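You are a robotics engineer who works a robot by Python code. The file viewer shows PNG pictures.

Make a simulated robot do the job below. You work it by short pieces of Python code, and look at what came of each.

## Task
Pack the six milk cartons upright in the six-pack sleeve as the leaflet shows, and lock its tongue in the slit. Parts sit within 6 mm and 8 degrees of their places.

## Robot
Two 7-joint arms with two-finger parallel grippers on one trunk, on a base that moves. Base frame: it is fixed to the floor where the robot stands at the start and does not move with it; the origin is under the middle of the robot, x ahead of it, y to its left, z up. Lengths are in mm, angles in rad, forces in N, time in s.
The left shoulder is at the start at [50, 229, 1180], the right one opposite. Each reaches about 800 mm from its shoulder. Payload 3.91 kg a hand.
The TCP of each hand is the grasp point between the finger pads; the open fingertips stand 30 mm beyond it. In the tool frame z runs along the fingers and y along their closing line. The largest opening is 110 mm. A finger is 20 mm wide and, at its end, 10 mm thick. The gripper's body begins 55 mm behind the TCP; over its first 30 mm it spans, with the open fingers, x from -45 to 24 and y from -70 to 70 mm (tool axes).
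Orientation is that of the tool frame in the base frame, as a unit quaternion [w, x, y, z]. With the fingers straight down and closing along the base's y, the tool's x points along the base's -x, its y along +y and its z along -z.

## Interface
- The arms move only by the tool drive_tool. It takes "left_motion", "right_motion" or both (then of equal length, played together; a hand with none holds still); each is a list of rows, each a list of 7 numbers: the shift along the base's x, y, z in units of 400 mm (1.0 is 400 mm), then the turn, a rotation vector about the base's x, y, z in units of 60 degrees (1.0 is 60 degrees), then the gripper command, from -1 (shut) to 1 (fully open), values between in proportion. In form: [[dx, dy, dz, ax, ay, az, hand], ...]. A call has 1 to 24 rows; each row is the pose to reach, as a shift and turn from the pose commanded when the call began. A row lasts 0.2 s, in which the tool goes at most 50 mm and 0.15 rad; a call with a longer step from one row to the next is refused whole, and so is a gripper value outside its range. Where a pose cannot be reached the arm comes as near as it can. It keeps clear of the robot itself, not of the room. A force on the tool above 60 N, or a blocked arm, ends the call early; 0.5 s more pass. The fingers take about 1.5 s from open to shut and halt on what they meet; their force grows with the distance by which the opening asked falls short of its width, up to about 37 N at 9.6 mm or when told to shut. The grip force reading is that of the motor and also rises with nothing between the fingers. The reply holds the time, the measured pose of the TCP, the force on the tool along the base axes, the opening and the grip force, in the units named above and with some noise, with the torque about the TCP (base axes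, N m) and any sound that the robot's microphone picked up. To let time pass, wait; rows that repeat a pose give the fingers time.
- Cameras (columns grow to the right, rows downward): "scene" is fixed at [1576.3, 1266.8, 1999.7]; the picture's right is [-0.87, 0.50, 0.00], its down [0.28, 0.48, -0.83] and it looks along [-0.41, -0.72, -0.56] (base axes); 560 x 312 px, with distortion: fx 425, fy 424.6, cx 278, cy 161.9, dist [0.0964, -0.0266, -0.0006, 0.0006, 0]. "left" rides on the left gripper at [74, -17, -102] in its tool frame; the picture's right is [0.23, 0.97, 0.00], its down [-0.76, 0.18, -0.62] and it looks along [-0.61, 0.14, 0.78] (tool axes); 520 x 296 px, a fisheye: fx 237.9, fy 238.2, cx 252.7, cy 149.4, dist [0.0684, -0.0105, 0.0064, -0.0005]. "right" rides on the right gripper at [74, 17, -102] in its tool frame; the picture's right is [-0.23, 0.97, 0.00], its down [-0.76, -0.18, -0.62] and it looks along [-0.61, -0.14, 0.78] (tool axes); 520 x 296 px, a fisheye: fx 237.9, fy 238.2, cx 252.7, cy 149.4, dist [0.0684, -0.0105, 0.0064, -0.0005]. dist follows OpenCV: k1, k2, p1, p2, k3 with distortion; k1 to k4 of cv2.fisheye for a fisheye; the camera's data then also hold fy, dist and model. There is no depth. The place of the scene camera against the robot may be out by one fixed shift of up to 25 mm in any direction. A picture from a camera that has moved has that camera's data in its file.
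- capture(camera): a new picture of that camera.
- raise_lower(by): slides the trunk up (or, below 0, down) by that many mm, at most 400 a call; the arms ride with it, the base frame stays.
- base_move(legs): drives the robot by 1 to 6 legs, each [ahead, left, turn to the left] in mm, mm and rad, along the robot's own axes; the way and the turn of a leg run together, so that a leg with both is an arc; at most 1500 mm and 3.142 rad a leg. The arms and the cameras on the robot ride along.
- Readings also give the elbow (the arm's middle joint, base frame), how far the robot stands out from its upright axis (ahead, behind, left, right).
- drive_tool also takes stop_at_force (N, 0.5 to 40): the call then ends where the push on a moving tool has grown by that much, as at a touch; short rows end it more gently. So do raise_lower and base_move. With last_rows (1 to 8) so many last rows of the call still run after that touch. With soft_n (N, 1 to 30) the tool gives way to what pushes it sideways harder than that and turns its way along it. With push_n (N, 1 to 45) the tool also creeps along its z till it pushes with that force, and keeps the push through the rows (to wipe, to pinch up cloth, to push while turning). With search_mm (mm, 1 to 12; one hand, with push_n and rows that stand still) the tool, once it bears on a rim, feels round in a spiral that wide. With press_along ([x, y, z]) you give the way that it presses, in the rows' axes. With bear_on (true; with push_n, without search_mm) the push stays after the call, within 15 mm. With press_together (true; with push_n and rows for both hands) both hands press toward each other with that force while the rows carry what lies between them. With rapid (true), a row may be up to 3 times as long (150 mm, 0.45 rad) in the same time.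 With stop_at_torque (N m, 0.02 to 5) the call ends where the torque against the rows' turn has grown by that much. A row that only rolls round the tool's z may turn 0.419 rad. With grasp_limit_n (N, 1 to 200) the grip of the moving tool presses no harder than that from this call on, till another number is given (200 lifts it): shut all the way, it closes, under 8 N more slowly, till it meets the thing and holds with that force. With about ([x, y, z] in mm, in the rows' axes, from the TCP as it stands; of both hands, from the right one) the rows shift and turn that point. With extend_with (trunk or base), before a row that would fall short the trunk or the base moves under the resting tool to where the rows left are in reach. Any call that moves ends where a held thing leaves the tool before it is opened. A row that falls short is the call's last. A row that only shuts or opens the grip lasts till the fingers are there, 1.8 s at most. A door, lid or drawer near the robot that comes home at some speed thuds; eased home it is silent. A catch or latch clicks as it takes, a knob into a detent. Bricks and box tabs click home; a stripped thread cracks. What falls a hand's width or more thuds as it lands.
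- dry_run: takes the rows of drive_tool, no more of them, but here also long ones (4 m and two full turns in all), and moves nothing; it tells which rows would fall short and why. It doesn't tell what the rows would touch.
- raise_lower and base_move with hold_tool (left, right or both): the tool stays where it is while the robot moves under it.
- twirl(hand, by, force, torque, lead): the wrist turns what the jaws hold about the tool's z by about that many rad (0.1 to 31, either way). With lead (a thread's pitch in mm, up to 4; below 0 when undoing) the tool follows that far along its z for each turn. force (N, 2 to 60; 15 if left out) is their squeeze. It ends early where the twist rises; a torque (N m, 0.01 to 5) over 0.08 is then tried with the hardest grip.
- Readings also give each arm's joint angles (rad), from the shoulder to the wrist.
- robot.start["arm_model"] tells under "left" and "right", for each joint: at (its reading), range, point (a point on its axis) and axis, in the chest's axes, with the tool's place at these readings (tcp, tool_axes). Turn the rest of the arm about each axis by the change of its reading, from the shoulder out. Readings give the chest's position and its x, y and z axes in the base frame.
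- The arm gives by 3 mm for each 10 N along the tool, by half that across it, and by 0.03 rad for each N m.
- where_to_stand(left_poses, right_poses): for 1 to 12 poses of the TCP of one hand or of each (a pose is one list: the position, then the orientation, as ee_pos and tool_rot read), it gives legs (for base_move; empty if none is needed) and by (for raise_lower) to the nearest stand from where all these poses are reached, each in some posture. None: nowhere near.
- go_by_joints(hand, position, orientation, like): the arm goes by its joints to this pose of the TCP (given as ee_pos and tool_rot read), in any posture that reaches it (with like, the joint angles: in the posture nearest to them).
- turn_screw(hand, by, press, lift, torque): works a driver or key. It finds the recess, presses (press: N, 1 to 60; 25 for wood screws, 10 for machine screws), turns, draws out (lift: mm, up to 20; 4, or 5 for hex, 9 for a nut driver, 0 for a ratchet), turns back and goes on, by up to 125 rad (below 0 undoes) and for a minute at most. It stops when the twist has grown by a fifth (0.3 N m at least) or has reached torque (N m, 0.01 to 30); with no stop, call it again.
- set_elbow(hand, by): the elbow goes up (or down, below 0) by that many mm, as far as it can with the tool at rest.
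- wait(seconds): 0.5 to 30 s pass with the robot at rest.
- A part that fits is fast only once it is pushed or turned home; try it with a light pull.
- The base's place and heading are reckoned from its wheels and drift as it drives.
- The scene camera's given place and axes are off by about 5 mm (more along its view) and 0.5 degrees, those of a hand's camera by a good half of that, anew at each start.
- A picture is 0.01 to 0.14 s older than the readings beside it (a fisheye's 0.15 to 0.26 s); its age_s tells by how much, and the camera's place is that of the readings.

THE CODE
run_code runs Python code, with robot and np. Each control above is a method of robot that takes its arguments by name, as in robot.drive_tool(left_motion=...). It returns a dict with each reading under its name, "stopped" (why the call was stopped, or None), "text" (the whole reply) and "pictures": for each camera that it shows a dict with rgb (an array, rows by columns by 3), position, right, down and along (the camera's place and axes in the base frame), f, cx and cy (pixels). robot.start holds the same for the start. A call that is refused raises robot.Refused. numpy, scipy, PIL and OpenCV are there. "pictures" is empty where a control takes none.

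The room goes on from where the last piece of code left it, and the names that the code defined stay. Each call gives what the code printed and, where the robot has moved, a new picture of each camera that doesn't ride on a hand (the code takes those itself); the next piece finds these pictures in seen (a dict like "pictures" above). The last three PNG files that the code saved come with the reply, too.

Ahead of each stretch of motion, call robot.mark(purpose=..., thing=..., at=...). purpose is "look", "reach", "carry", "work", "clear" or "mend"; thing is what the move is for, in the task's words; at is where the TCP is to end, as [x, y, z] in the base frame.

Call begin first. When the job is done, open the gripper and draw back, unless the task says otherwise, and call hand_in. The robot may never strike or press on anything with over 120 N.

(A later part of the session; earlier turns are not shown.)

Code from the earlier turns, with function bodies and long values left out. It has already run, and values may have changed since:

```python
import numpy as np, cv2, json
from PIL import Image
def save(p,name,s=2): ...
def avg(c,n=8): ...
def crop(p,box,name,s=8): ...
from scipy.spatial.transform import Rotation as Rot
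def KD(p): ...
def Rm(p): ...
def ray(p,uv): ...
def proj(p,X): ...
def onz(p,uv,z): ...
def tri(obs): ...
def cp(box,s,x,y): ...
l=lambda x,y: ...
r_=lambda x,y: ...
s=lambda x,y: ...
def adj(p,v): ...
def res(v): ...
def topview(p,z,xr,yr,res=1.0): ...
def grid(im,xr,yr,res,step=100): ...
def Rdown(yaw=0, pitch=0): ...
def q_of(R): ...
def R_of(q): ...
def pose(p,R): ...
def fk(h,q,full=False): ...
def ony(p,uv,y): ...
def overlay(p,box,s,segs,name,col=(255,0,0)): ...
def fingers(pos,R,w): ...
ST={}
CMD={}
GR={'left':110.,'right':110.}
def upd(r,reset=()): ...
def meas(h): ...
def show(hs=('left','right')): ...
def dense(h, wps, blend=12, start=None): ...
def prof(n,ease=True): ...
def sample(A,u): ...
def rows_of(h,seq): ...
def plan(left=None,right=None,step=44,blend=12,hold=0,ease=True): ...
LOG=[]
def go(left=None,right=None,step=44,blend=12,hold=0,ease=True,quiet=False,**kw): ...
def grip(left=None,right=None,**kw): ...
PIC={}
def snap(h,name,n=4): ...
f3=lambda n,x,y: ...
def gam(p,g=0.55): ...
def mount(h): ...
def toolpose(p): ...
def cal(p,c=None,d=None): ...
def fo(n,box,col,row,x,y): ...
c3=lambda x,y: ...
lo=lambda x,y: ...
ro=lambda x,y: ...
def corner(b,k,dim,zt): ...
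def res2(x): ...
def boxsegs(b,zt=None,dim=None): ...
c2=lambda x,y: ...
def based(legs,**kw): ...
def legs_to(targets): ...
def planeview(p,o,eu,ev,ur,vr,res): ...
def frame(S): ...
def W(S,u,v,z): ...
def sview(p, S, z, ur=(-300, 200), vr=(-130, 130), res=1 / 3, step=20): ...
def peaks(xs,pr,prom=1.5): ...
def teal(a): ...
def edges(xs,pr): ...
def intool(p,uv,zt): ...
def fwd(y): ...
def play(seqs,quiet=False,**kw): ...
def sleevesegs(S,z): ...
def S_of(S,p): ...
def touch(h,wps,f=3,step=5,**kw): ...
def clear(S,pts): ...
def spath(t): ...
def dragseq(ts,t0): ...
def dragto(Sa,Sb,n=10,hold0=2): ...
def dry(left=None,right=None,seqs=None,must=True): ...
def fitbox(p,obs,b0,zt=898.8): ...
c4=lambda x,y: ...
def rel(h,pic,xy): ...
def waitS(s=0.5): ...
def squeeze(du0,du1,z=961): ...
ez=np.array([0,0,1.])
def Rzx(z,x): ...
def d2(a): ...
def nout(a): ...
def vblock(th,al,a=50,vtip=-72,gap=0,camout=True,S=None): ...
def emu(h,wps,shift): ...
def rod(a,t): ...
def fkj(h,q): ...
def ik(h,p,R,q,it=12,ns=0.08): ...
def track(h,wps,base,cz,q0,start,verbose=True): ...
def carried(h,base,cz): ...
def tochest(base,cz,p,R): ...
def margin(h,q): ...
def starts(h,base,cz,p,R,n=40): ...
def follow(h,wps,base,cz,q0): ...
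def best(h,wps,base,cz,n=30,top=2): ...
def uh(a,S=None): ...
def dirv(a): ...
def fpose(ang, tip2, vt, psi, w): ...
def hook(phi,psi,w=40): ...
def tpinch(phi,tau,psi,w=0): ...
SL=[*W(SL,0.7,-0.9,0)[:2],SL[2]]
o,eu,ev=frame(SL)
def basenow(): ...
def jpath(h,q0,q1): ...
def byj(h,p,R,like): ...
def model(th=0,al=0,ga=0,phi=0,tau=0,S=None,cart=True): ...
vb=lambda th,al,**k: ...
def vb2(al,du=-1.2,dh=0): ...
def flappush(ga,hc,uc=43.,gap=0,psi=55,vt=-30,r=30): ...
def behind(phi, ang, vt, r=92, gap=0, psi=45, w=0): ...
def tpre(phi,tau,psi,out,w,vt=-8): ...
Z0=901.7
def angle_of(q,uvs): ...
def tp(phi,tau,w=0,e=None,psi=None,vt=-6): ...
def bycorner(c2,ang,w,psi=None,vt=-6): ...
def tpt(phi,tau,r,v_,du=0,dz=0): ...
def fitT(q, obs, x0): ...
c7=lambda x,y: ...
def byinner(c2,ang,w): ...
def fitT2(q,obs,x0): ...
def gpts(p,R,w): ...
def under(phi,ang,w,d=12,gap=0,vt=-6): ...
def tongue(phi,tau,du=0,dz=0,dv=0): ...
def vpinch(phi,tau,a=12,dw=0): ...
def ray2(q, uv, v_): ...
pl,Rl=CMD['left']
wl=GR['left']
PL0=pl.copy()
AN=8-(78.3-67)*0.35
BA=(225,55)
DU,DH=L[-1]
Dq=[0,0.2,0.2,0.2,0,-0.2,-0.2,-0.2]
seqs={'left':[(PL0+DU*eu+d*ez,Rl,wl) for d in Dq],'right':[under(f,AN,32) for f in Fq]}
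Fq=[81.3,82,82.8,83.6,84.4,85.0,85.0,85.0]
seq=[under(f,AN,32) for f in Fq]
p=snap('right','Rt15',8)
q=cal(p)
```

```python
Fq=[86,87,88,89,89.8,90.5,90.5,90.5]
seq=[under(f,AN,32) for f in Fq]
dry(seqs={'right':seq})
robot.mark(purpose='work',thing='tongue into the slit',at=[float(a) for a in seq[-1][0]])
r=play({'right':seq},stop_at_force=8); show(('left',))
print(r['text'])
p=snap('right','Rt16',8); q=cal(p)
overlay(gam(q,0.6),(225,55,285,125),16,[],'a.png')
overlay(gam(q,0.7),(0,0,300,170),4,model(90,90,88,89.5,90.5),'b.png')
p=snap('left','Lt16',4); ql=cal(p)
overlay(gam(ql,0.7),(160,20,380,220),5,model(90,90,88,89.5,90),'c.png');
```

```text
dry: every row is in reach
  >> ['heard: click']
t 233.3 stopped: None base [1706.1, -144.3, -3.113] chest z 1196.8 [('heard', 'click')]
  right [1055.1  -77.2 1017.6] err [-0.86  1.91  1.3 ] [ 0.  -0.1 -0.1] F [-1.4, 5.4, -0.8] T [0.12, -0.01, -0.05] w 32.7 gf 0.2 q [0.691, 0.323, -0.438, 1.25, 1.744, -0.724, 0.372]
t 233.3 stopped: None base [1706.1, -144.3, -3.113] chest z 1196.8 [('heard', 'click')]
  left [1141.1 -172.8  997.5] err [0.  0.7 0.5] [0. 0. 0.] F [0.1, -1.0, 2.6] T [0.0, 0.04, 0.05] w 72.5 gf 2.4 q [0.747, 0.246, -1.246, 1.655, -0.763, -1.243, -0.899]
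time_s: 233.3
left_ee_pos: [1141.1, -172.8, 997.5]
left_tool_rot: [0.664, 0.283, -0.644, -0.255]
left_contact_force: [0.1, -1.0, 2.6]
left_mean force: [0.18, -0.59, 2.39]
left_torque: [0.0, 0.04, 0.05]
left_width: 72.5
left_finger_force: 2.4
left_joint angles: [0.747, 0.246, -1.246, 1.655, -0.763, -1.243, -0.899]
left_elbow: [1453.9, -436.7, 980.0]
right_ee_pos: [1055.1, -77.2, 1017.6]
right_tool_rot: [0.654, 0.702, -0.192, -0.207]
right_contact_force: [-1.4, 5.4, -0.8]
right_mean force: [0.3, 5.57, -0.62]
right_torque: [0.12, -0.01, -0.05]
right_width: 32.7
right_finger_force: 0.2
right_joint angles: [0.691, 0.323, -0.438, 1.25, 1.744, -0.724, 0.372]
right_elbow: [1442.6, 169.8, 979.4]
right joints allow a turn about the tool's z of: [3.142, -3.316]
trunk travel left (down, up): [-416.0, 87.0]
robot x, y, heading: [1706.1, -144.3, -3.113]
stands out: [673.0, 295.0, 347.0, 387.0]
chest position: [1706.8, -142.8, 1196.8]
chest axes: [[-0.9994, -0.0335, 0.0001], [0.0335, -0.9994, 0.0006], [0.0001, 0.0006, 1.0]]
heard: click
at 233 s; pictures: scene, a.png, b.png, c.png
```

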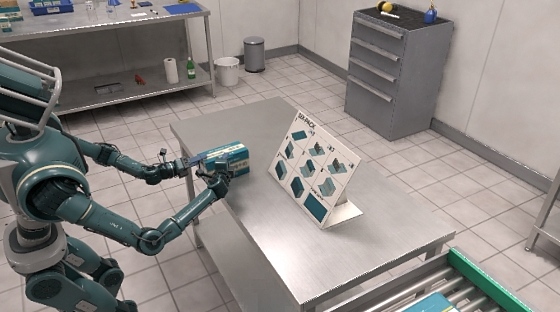

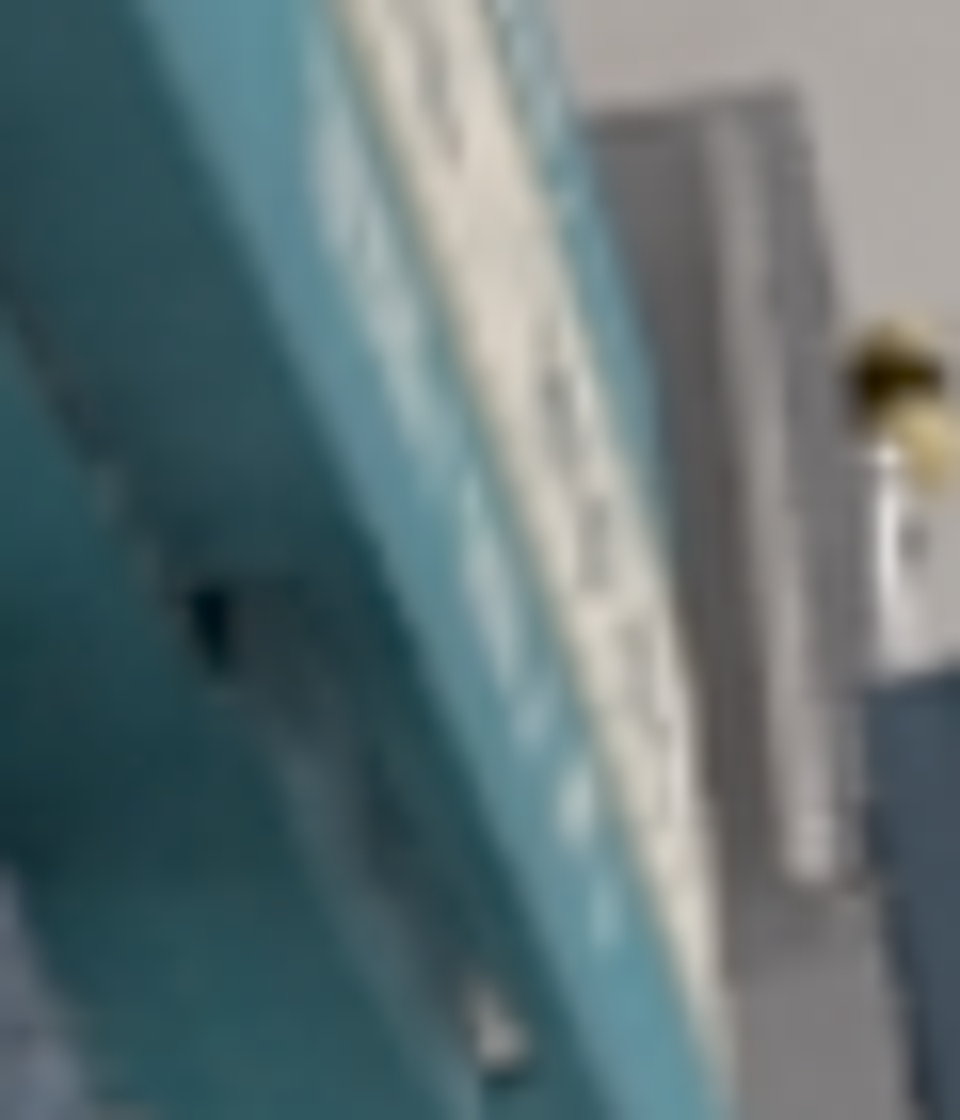

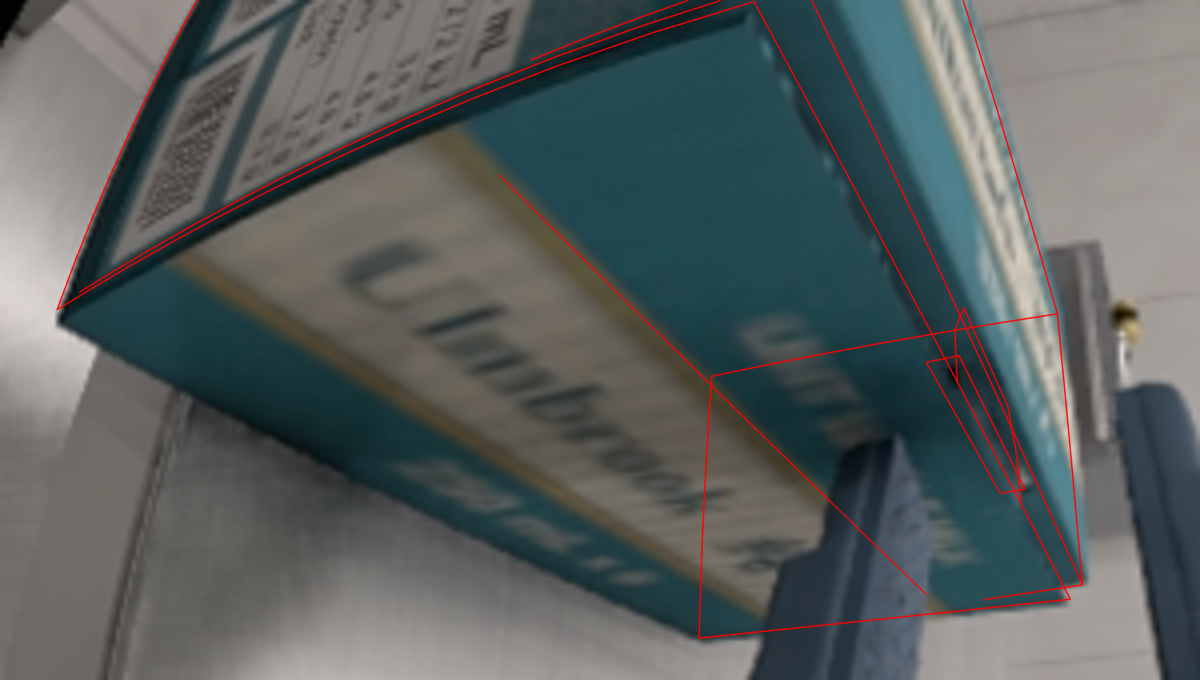

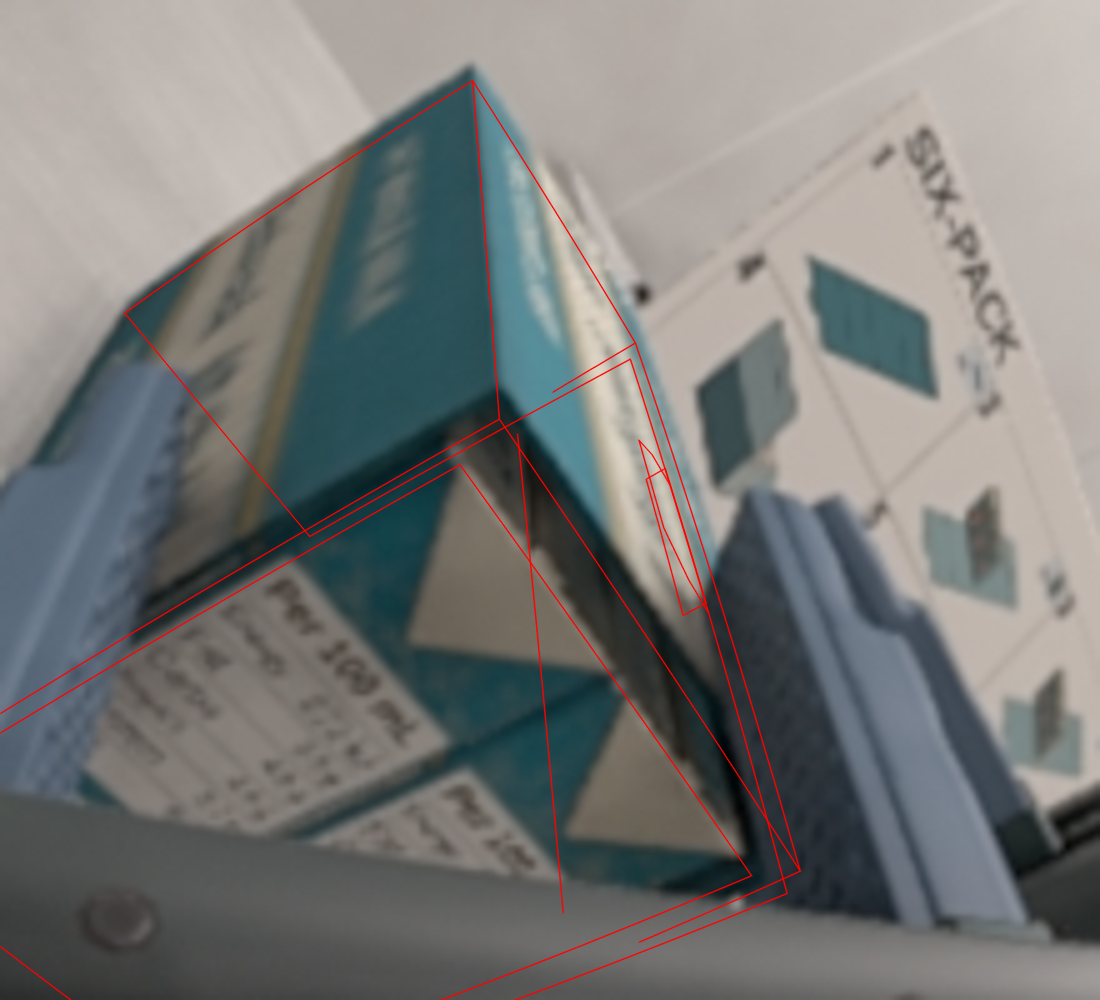

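```python
for k,v in list(globals().items()):
    try:
        a=np.array(v,float)
        if a.ndim==1 and len(a) in (3,4) and 850<a[0]<1100 and k[0]=='S': print(k,a.round(1))
    except Exception: pass
print(eu,ev)
p0=robot.start['pictures']['scene'] if 'pictures' in robot.start else None
p1=avg('scene',6)
A=Image.fromarray(np.asarray(p0['rgb'])).crop((150,90,390,260)).resize((960,680),Image.BICUBIC)
Bq=Image.fromarray(np.clip(p1['rgb'],0,255).astype(np.uint8)).crop((150,90,390,260)).resize((960,680),Image.BICUBIC)
A.save('a.png'); Bq.save('b.png')
```

```text
SL [1035.8 -152.7   92.4]
SL0 [ 953.1 -239.9   18.6]
SL1 [1031. -140.   89.]
S [1035. -140.   89.]
Snow [1054.1 -145.9   67.3]
SL2 [1035.9 -145.1   89.4]
SL2b [1036.9 -145.1   90.6]
Sa [1036.8 -253.1   89.4]
Sb [1033.8 -253.1  104.4]
[-0.04  1.    0.  ] [-1.   -0.04  0.  ]
at 233 s; pictures: a.png, b.png
```

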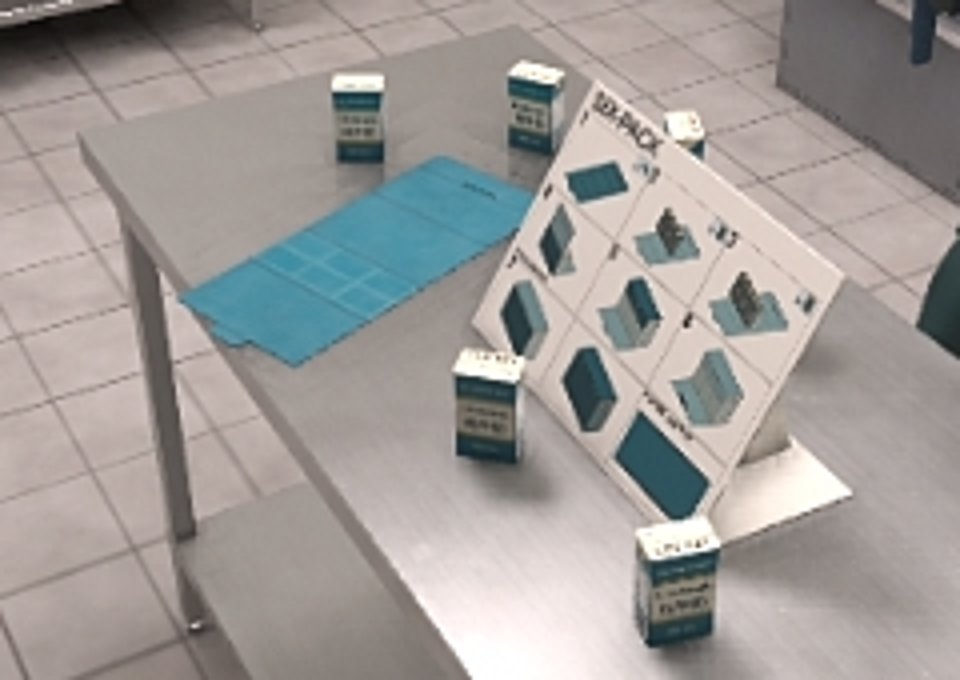

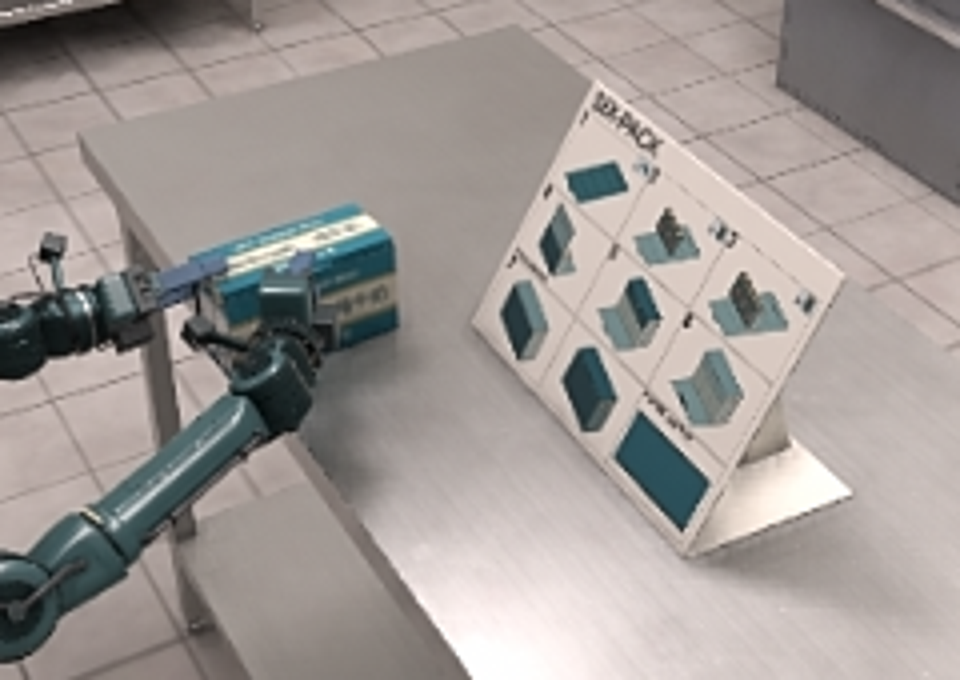

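```python
pr,Rr=CMD['right']
wr=[(pr+22*eu-4*ev+2*ez,Rr,36),(pr+110*eu-60*ev+45*ez,Rr,100)]
dry(right=wr)
robot.mark(purpose='clear',thing='tongue panel of the sleeve',at=[float(a) for a in wr[-1][0]])
r=go(right=wr,step=24,blend=10,hold=2); show(('left',))
p=snap('right','Rt17',8); q=cal(p)
overlay(gam(q,0.7),(90,0,330,190),5,model(90,90,88,89,90.5),'a.png')
overlay(gam(q,0.7),(90,0,330,190),5,[],'b.png');
```

```text
dry: every row is in reach
  >> ['stopped in row 11 (left hand): the held thing left the tool; the commanded pose is now the measured one']
t 236.0 stopped: stopped in row 11 (left hand): the held thing left the tool; the commanded pose is now the measured one base [1706.1, -144.3, -3.113] chest z 1196.8 [('heard', 'click')]
  right [1109.6   32.5 1062.8] err [0. 0. 0.] [0. 0. 0.] F [0.0, 0.0, -0.4] T [-0.01, -0.01, -0.01] w 100.2 gf 0.0 q [0.536, 0.599, -0.265, 1.539, 1.848, -0.843, 0.497]
t 236.0 stopped: stopped in row 11 (left hand): the held thing left the tool; the commanded pose is now the measured one base [1706.1, -144.3, -3.113] chest z 1196.8 [('heard', 'click')]
  left [1141.1 -173.1  997.5] err [0.  0.4 0.5] [ 0.1  0.2 -0.2] F [-0.1, 0.8, 0.6] T [0.02, 0.03, 0.03] w 71.9 gf 0.8 q [0.747, 0.248, -1.246, 1.655, -0.763, -1.241, -0.899]
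at 236 s; pictures: scene, a.png, b.png
```

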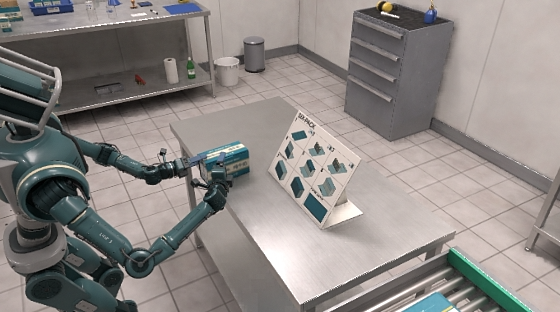

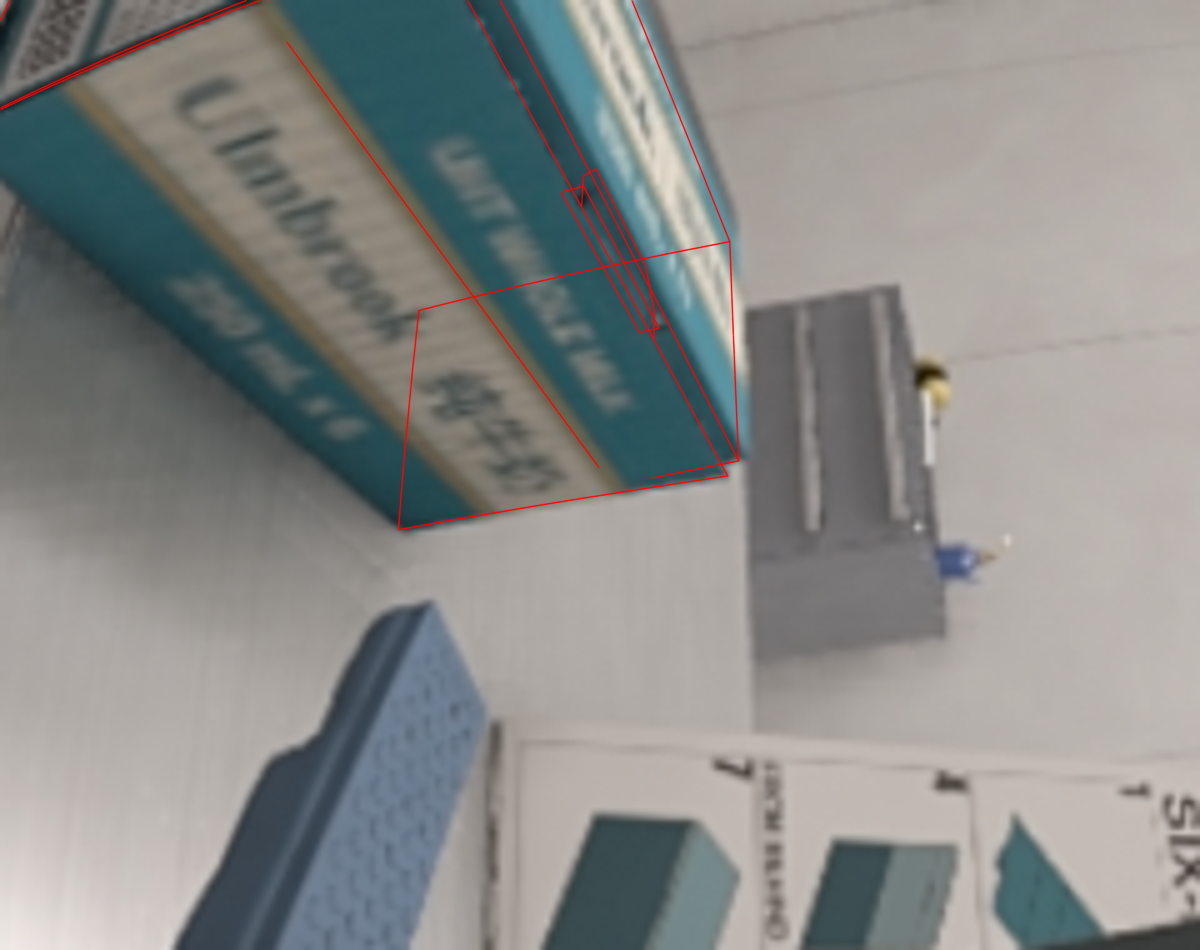

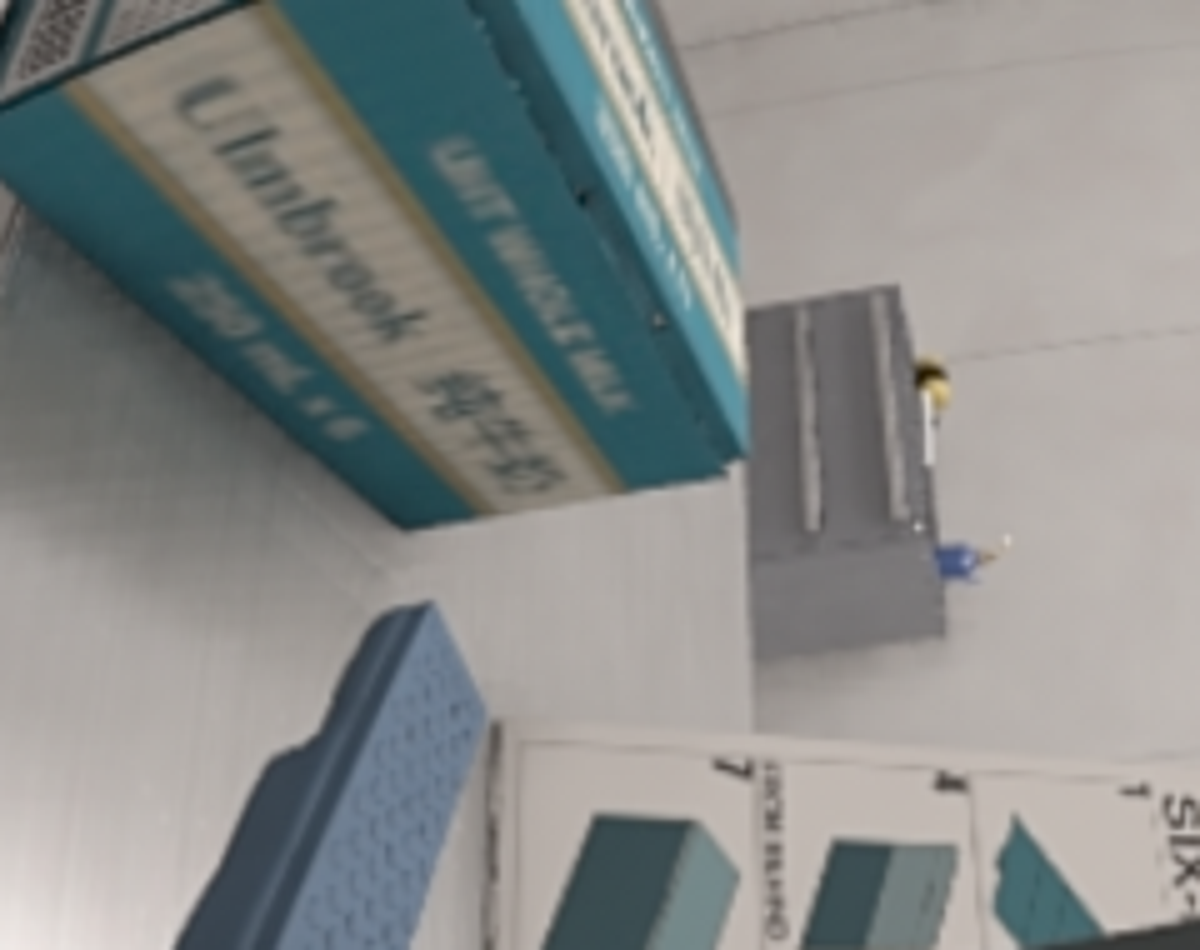

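```python
pl,Rl=CMD['left']
Rs=Rzx(ev,ez)
def strad(vt,w,h=56,u=0): return W(SL,u,vt-30,Z0+h),Rs,w
print(S_of(SL,pl)-[0,0,Z0], np.degrees(Rot.from_matrix(Rs@Rl.T).magnitude()))
Rm=Rot.from_rotvec(0.5*Rot.from_matrix(Rs@Rl.T).as_rotvec()).as_matrix()@Rl
wl_=[(pl-3*ev,Rl,86),(pl-36*ev,Rl,104),(W(SL,-10,-146,Z0+74),Rm,108),strad(-108,108),strad(-62,106)]
sq=plan(left=wl_,step=20,blend=8,hold=2)
for p_,R_,w_ in sq['left']:
    P,B,C=gpts(p_,R_,w_); print((S_of(SL,p_)-[0,0,Z0]).round(0),'tip v %.0f'%P[:,1].max(),'w %.0f'%w_,'roll left %.0f'%np.degrees(Rot.from_matrix(Rs@R_.T).magnitude()),'body min h %.0f'%B[:,2].min())
dry(seqs=sq); dry(left=wl_+[strad(-7,88),strad(-140,108,h=90)])
```

```text
[ -25.15 -104.41   95.3 ] 44.73491632203186
[ -25. -106.   95.] tip v -76 w 77 roll left 45 body min h 13
[ -25. -111.   95.] tip v -81 w 86 roll left 45 body min h 13
[ -25. -125.   95.] tip v -95 w 96 roll left 45 body min h 13
[ -24. -139.   94.] tip v -109 w 103 roll left 44 body min h 13
[ -22. -141.   91.] tip v -111 w 105 roll left 41 body min h 11
[ -20. -142.   88.] tip v -112 w 105 roll left 37 body min h 9
[ -18. -143.   85.] tip v -113 w 106 roll left 34 body min h 8
[ -16. -144.   82.] tip v -114 w 107 roll left 31 body min h 7
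[ -13. -145.   79.] tip v -115 w 107 roll left 27 body min h 6
[ -11. -146.   75.] tip v -115 w 108 roll left 24 body min h 5
[  -9. -145.   73.] tip v -115 w 108 roll left 21 body min h 5
[  -8. -144.   70.] tip v -114 w 108 roll left 17 body min h 6
[  -6. -143.   67.] tip v -113 w 108 roll left 14 body min h 6
[  -5. -142.   64.] tip v -112 w 108 roll left 10 body min h 7
[  -3. -141.   62.] tip v -111 w 108 roll left 7 body min h 8
[  -2. -139.   59.] tip v -109 w 108 roll left 4 body min h 9
[  -0. -136.   57.] tip v -106 w 108 roll left 1 body min h 11
[  -0. -121.   56.] tip v -91 w 107 roll left 0 body min h 11
[  -0. -106.   56.] tip v -76 w 107 roll left 0 body min h 11
[ -0. -97.  56.] tip v -67 w 106 roll left 0 body min h 11
[  0. -92.  56.] tip v -62 w 106 roll left 0 body min h 11
[  0. -92.  56.] tip v -62 w 106 roll left 0 body min h 11
[  0. -92.  56.] tip v -62 w 106 roll left 0 body min h 11
dry: every row is in reach
dry: every row is in reach
at 236 s; pictures: scene
```

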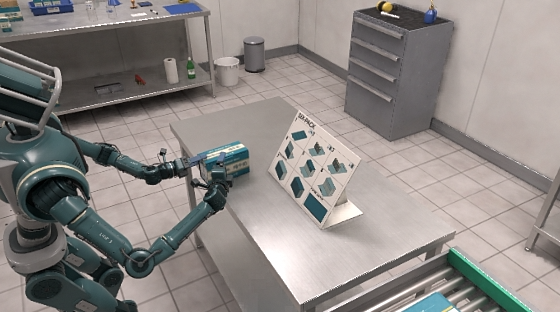

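```python
robot.mark(purpose='reach',thing='six-pack sleeve',at=[float(a) for a in wl_[-1][0]])
r=play(sq)
p=snap('left','Lt18',6); ql=cal(p)
overlay(gam(ql,0.7),(100,0,420,230),4,model(90,89,89,89,90),'a.png')
overlay(gam(ql,0.7),(100,0,420,230),4,[],'b.png')
p=snap('right','Rt18',6); q=cal(p)
overlay(gam(q,0.7),(40,0,300,130),5,model(90,89,89,89,90.5),'c.png');
```

```text
t 240.6 stopped: None base [1706.1, -144.3, -3.113] chest z 1196.9 [('heard', 'click')]
  left [1127.  -148.2  957. ] err [-0.67  0.68 -0.7 ] [-0.1  0.3 -0.5] F [-0.2, 0.5, 0.9] T [0.01, -0.02, -0.01] w 105.4 gf 0.0 q [0.857, 0.18, -1.445, 1.457, -0.73, -1.271, -1.47]
Traceback (most recent call last):
  File "code111", line 3, in <module>
    p=snap('left','Lt18',6); ql=cal(p)
                                ~~~^^^
  File "code14", line 12, in cal
    pt,Rt=toolpose(p); t,M=mount(h)
          ~~~~~~~~^^^
  File "code14", line 8, in toolpose
    t,M=mount(p['hand']); Rt=Rm(p).T@M; return np.array(p['position'])-Rt@t,Rt
                             ~~^^^
TypeError: 'numpy.ndarray' object is not callable
at 241 s; pictures: scene
```

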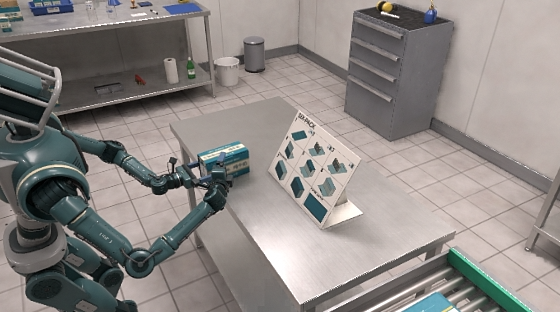

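```python
def Rm(p): return np.array([p['right'],p['down'],p['along']],float)
ST.pop('heard',None)
print('heard' in LOG[-1], 'heard' in LOG[-2])
ql=cal(PIC['Lt18'])
print(toolpose(PIC['Lt18'])[0], meas('left')[0])
overlay(gam(ql,0.7),(100,0,420,230),4,model(90,89,89,89,90),'a.png')
overlay(gam(ql,0.7),(100,0,420,230),4,[],'b.png')
p=snap('right','Rt18',6); q=cal(p)
overlay(gam(q,0.7),(40,0,300,130),5,model(90,89,89,89,90.5),'c.png');
```

```text
False False
[1126.77 -149.88  955.18] [1127.  -148.2  957. ]
at 241 s; pictures: a.png, b.png, c.png
```

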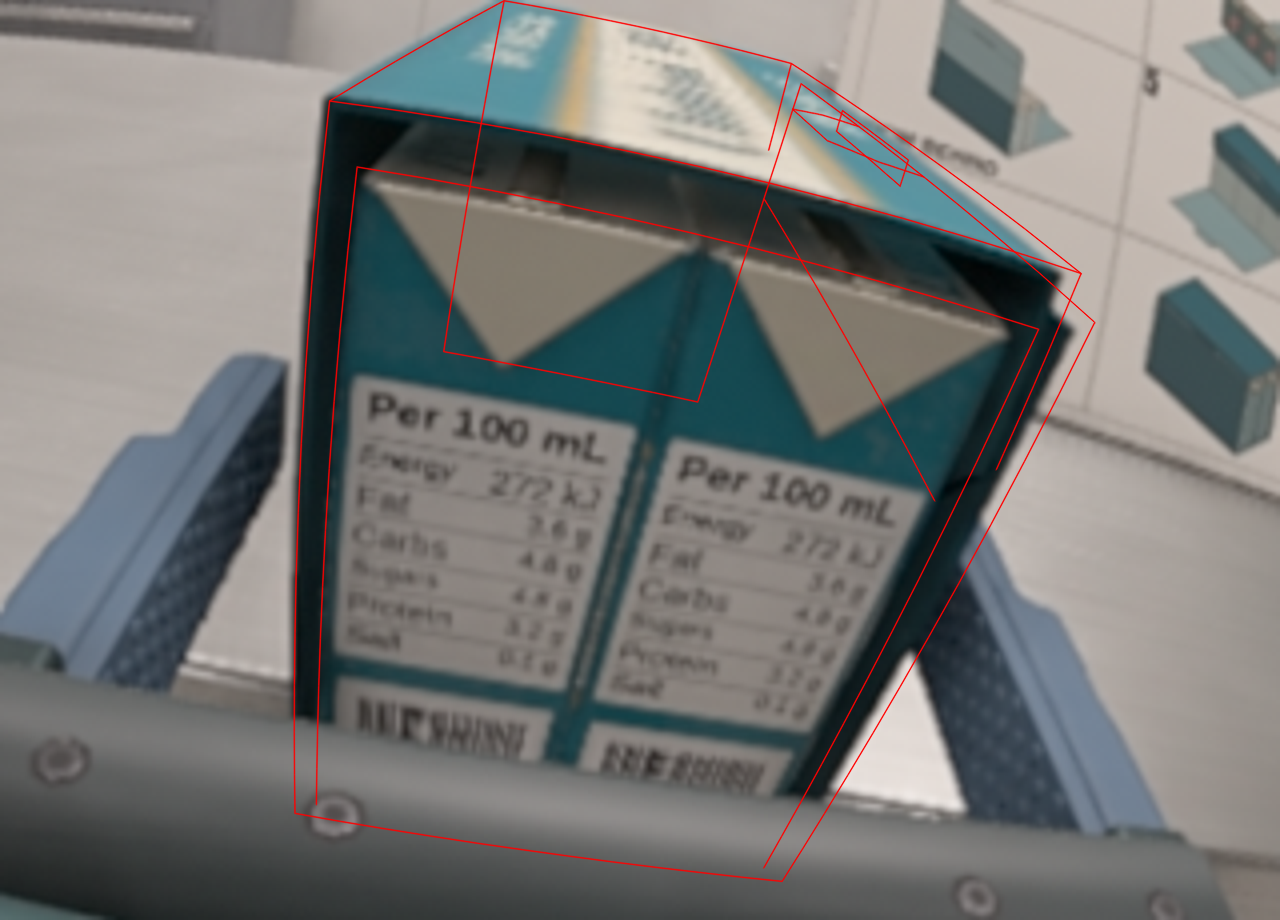

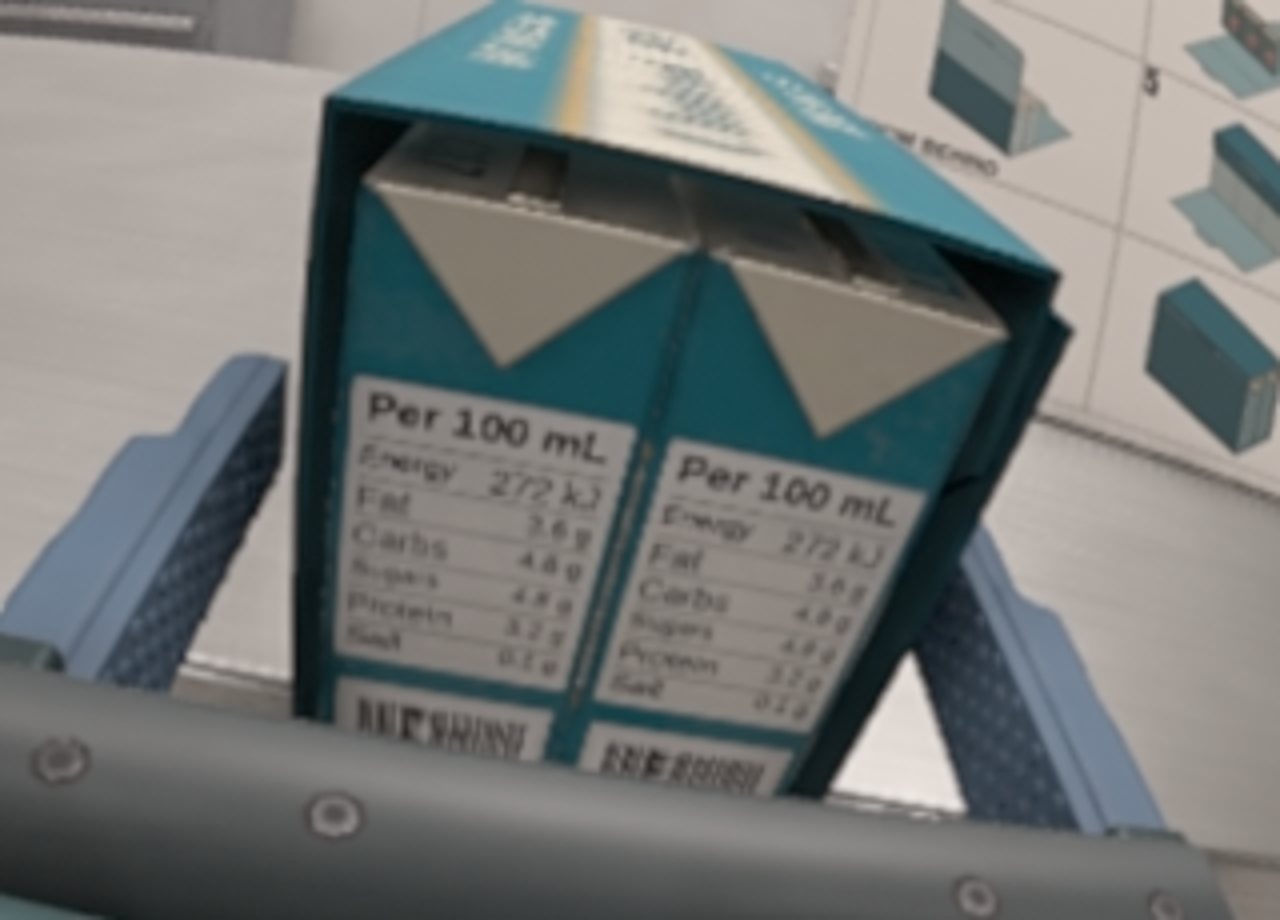

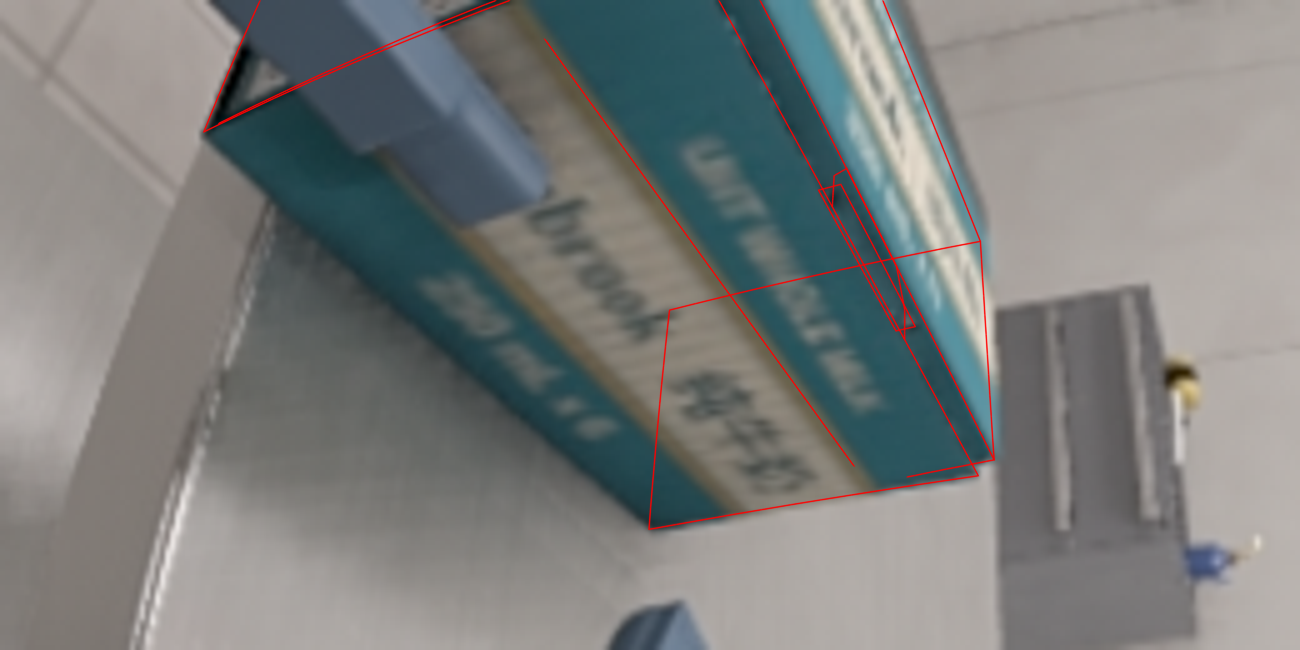

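```python
p_,R_,_=strad(-62,0,u=-1)
tgt=strad(-7,0,u=-1)
robot.mark(purpose='carry',thing='six-pack sleeve',at=[float(a) for a in tgt[0]])
CMD['left']=(CMD['left'][0],CMD['left'][1])
r=grip(left=0,grasp_limit_n=12)
w_=r['left_width']; print('width',w_)
if 80<w_<93 and not r['stopped']:
    r=go(left=[(CMD['left'][0]+55*ev,R_,0)],step=9,hold=2,stop_at_force=16)
p=snap('left','Lt19',6); ql=cal(p)
SN=np.array(SL,float).copy(); SN[:2]+=55*ev[:2]
overlay(gam(ql,0.7),(100,0,420,230),4,model(90,89,89,89,90,S=SN),'a.png')
p=snap('right','Rt19',6); q=cal(p)
overlay(gam(q,0.7),(40,0,300,150),5,model(90,89,89,89,90.5,S=SN),'c.png');
```

```text
t 242.3 stopped: None base [1706.1, -144.3, -3.113] chest z 1196.9 []
  left [1127.8 -147.3  956.8] err [ 0.13  1.58 -0.9 ] [ 0.  -0.  -0.2] F [-1.8, 3.5, 0.0] T [-0.02, 0.01, 0.1] w 88.0 gf 11.0 q [0.857, 0.176, -1.442, 1.461, -0.721, -1.274, -1.48]
width 88.0
t 245.3 stopped: None base [1706.1, -144.3, -3.113] chest z 1196.8 []
  left [1074.9 -151.5  957.3] err [ 2.18 -0.36 -0.4 ] [ 0.  -0.2  0.1] F [6.3, -0.3, -0.7] T [-0.02, 0.05, 0.03] w 88.2 gf 10.8 q [0.918, 0.112, -1.408, 1.237, -0.702, -1.129, -1.419]
at 245 s; pictures: scene, a.png, c.png
```

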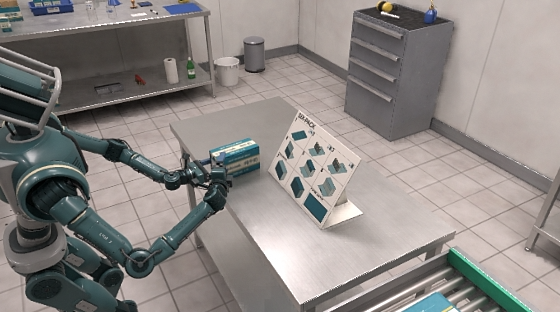

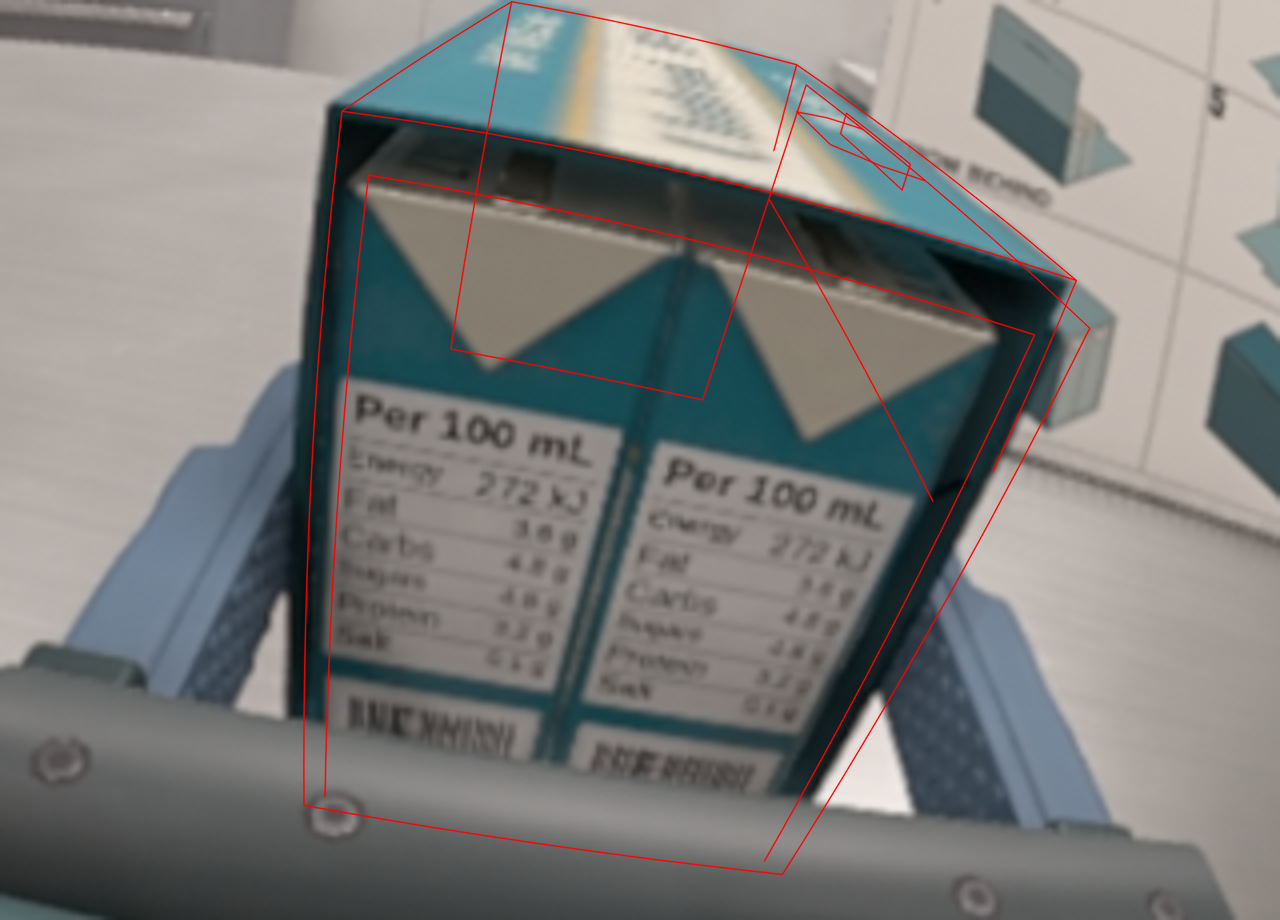

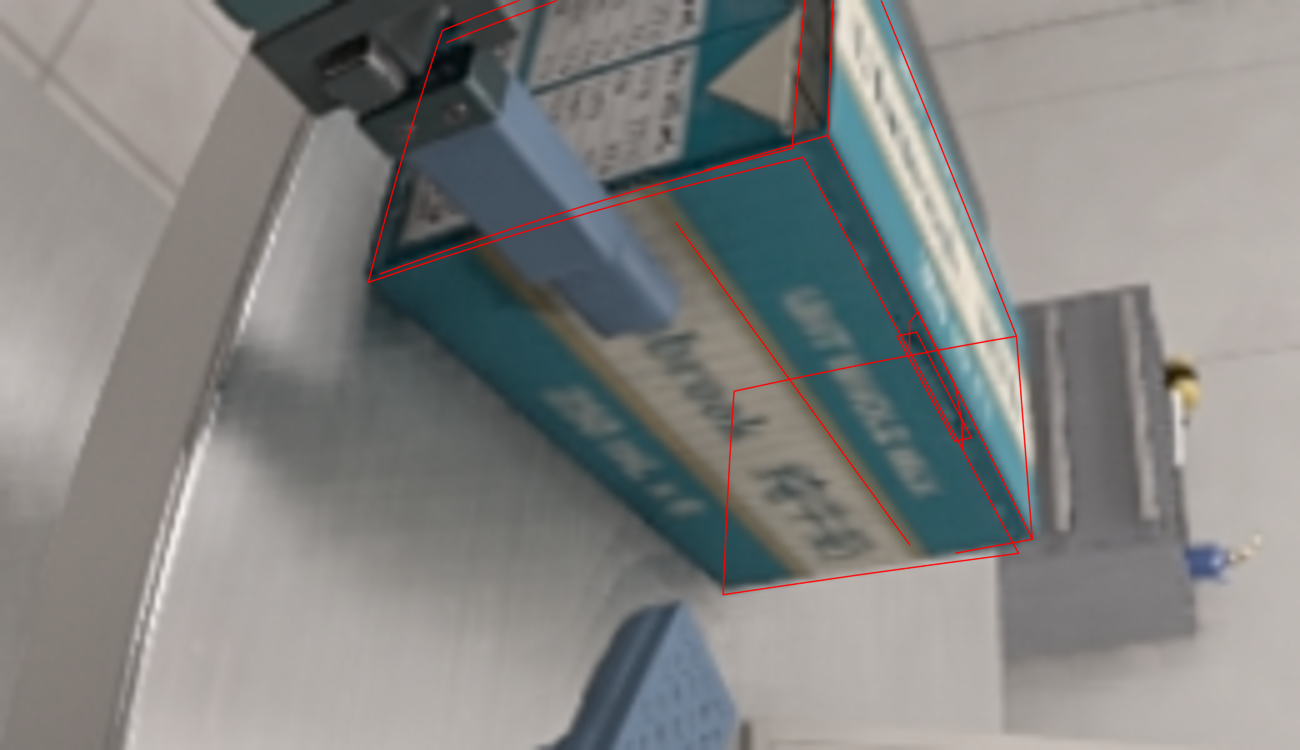

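```python
pl,Rl=CMD['left']
GR['left']=88.0
w2=[(pl-55*ev+2*ez,Rl,110),(pl-150*ev+45*ez,Rl,110)]
dry(left=w2)
robot.mark(purpose='clear',thing='six-pack sleeve',at=[float(a) for a in w2[-1][0]])
r=play({'left':[(pl-1.5*ev,Rl,106)]},grasp_limit_n=200)
if r['left_width']>98:
    r=go(left=w2,step=28,blend=15,hold=2)
show()
p=snap('left','Lt20',8); ql=cal(p)
overlay(gam(ql,0.7),(160,20,360,200),5,[],'a.png')
p=snap('right','Rt20',8); q=cal(p)
overlay(gam(q,0.7),(60,0,280,135),6,[],'b.png')
p1=avg('scene',8)
Image.fromarray(np.clip(p1['rgb'],0,255).astype(np.uint8)).crop((150,90,390,260)).resize((960,680),Image.BICUBIC).save('c.png')
```

```text
dry: every row is in reach
t 246.1 stopped: None base [1706.0, -144.3, -3.113] chest z 1196.9 []
  left [1072.9 -151.4  956.5] err [-1.32 -0.32 -1.2 ] [ 0.  -0.2 -0.1] F [-0.4, -0.5, 0.6] T [-0.03, -0.01, 0.03] w 105.9 gf 0.1 q [0.918, 0.112, -1.407, 1.239, -0.702, -1.129, -1.419]
t 248.4 stopped: None base [1706.1, -144.3, -3.113] chest z 1197.1 []
  left [1221.2 -146.6 1002.6] err [-1.39 -1.61 -0.1 ] [ 0.  -0.2 -0.1] F [-0.5, -0.3, 0.6] T [-0.03, 0.01, 0.0] w 110.3 gf 0.0 q [0.799, 0.243, -1.468, 1.868, -0.738, -1.548, -1.681]
t 248.4 stopped: None base [1706.1, -144.3, -3.113] chest z 1197.1 []
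  left [1221.2 -146.6 1002.6] err [-1.39 -1.61 -0.1 ] [ 0.  -0.2 -0.1] F [-0.5, -0.3, 0.6] T [-0.03, 0.01, 0.0] w 110.3 gf 0.0 q [0.799, 0.243, -1.468, 1.868, -0.738, -1.548, -1.681]
  right [1109.5   32.5 1062.7] err [-0.1  0.  -0.1] [-0.1 -0.1 -0.1] F [-0.5, -0.5, 0.2] T [-0.01, 0.03, 0.01] w 100.2 gf 0.1 q [0.536, 0.599, -0.265, 1.539, 1.848, -0.843, 0.496]
at 248 s; pictures: scene, a.png, b.png, c.png
```

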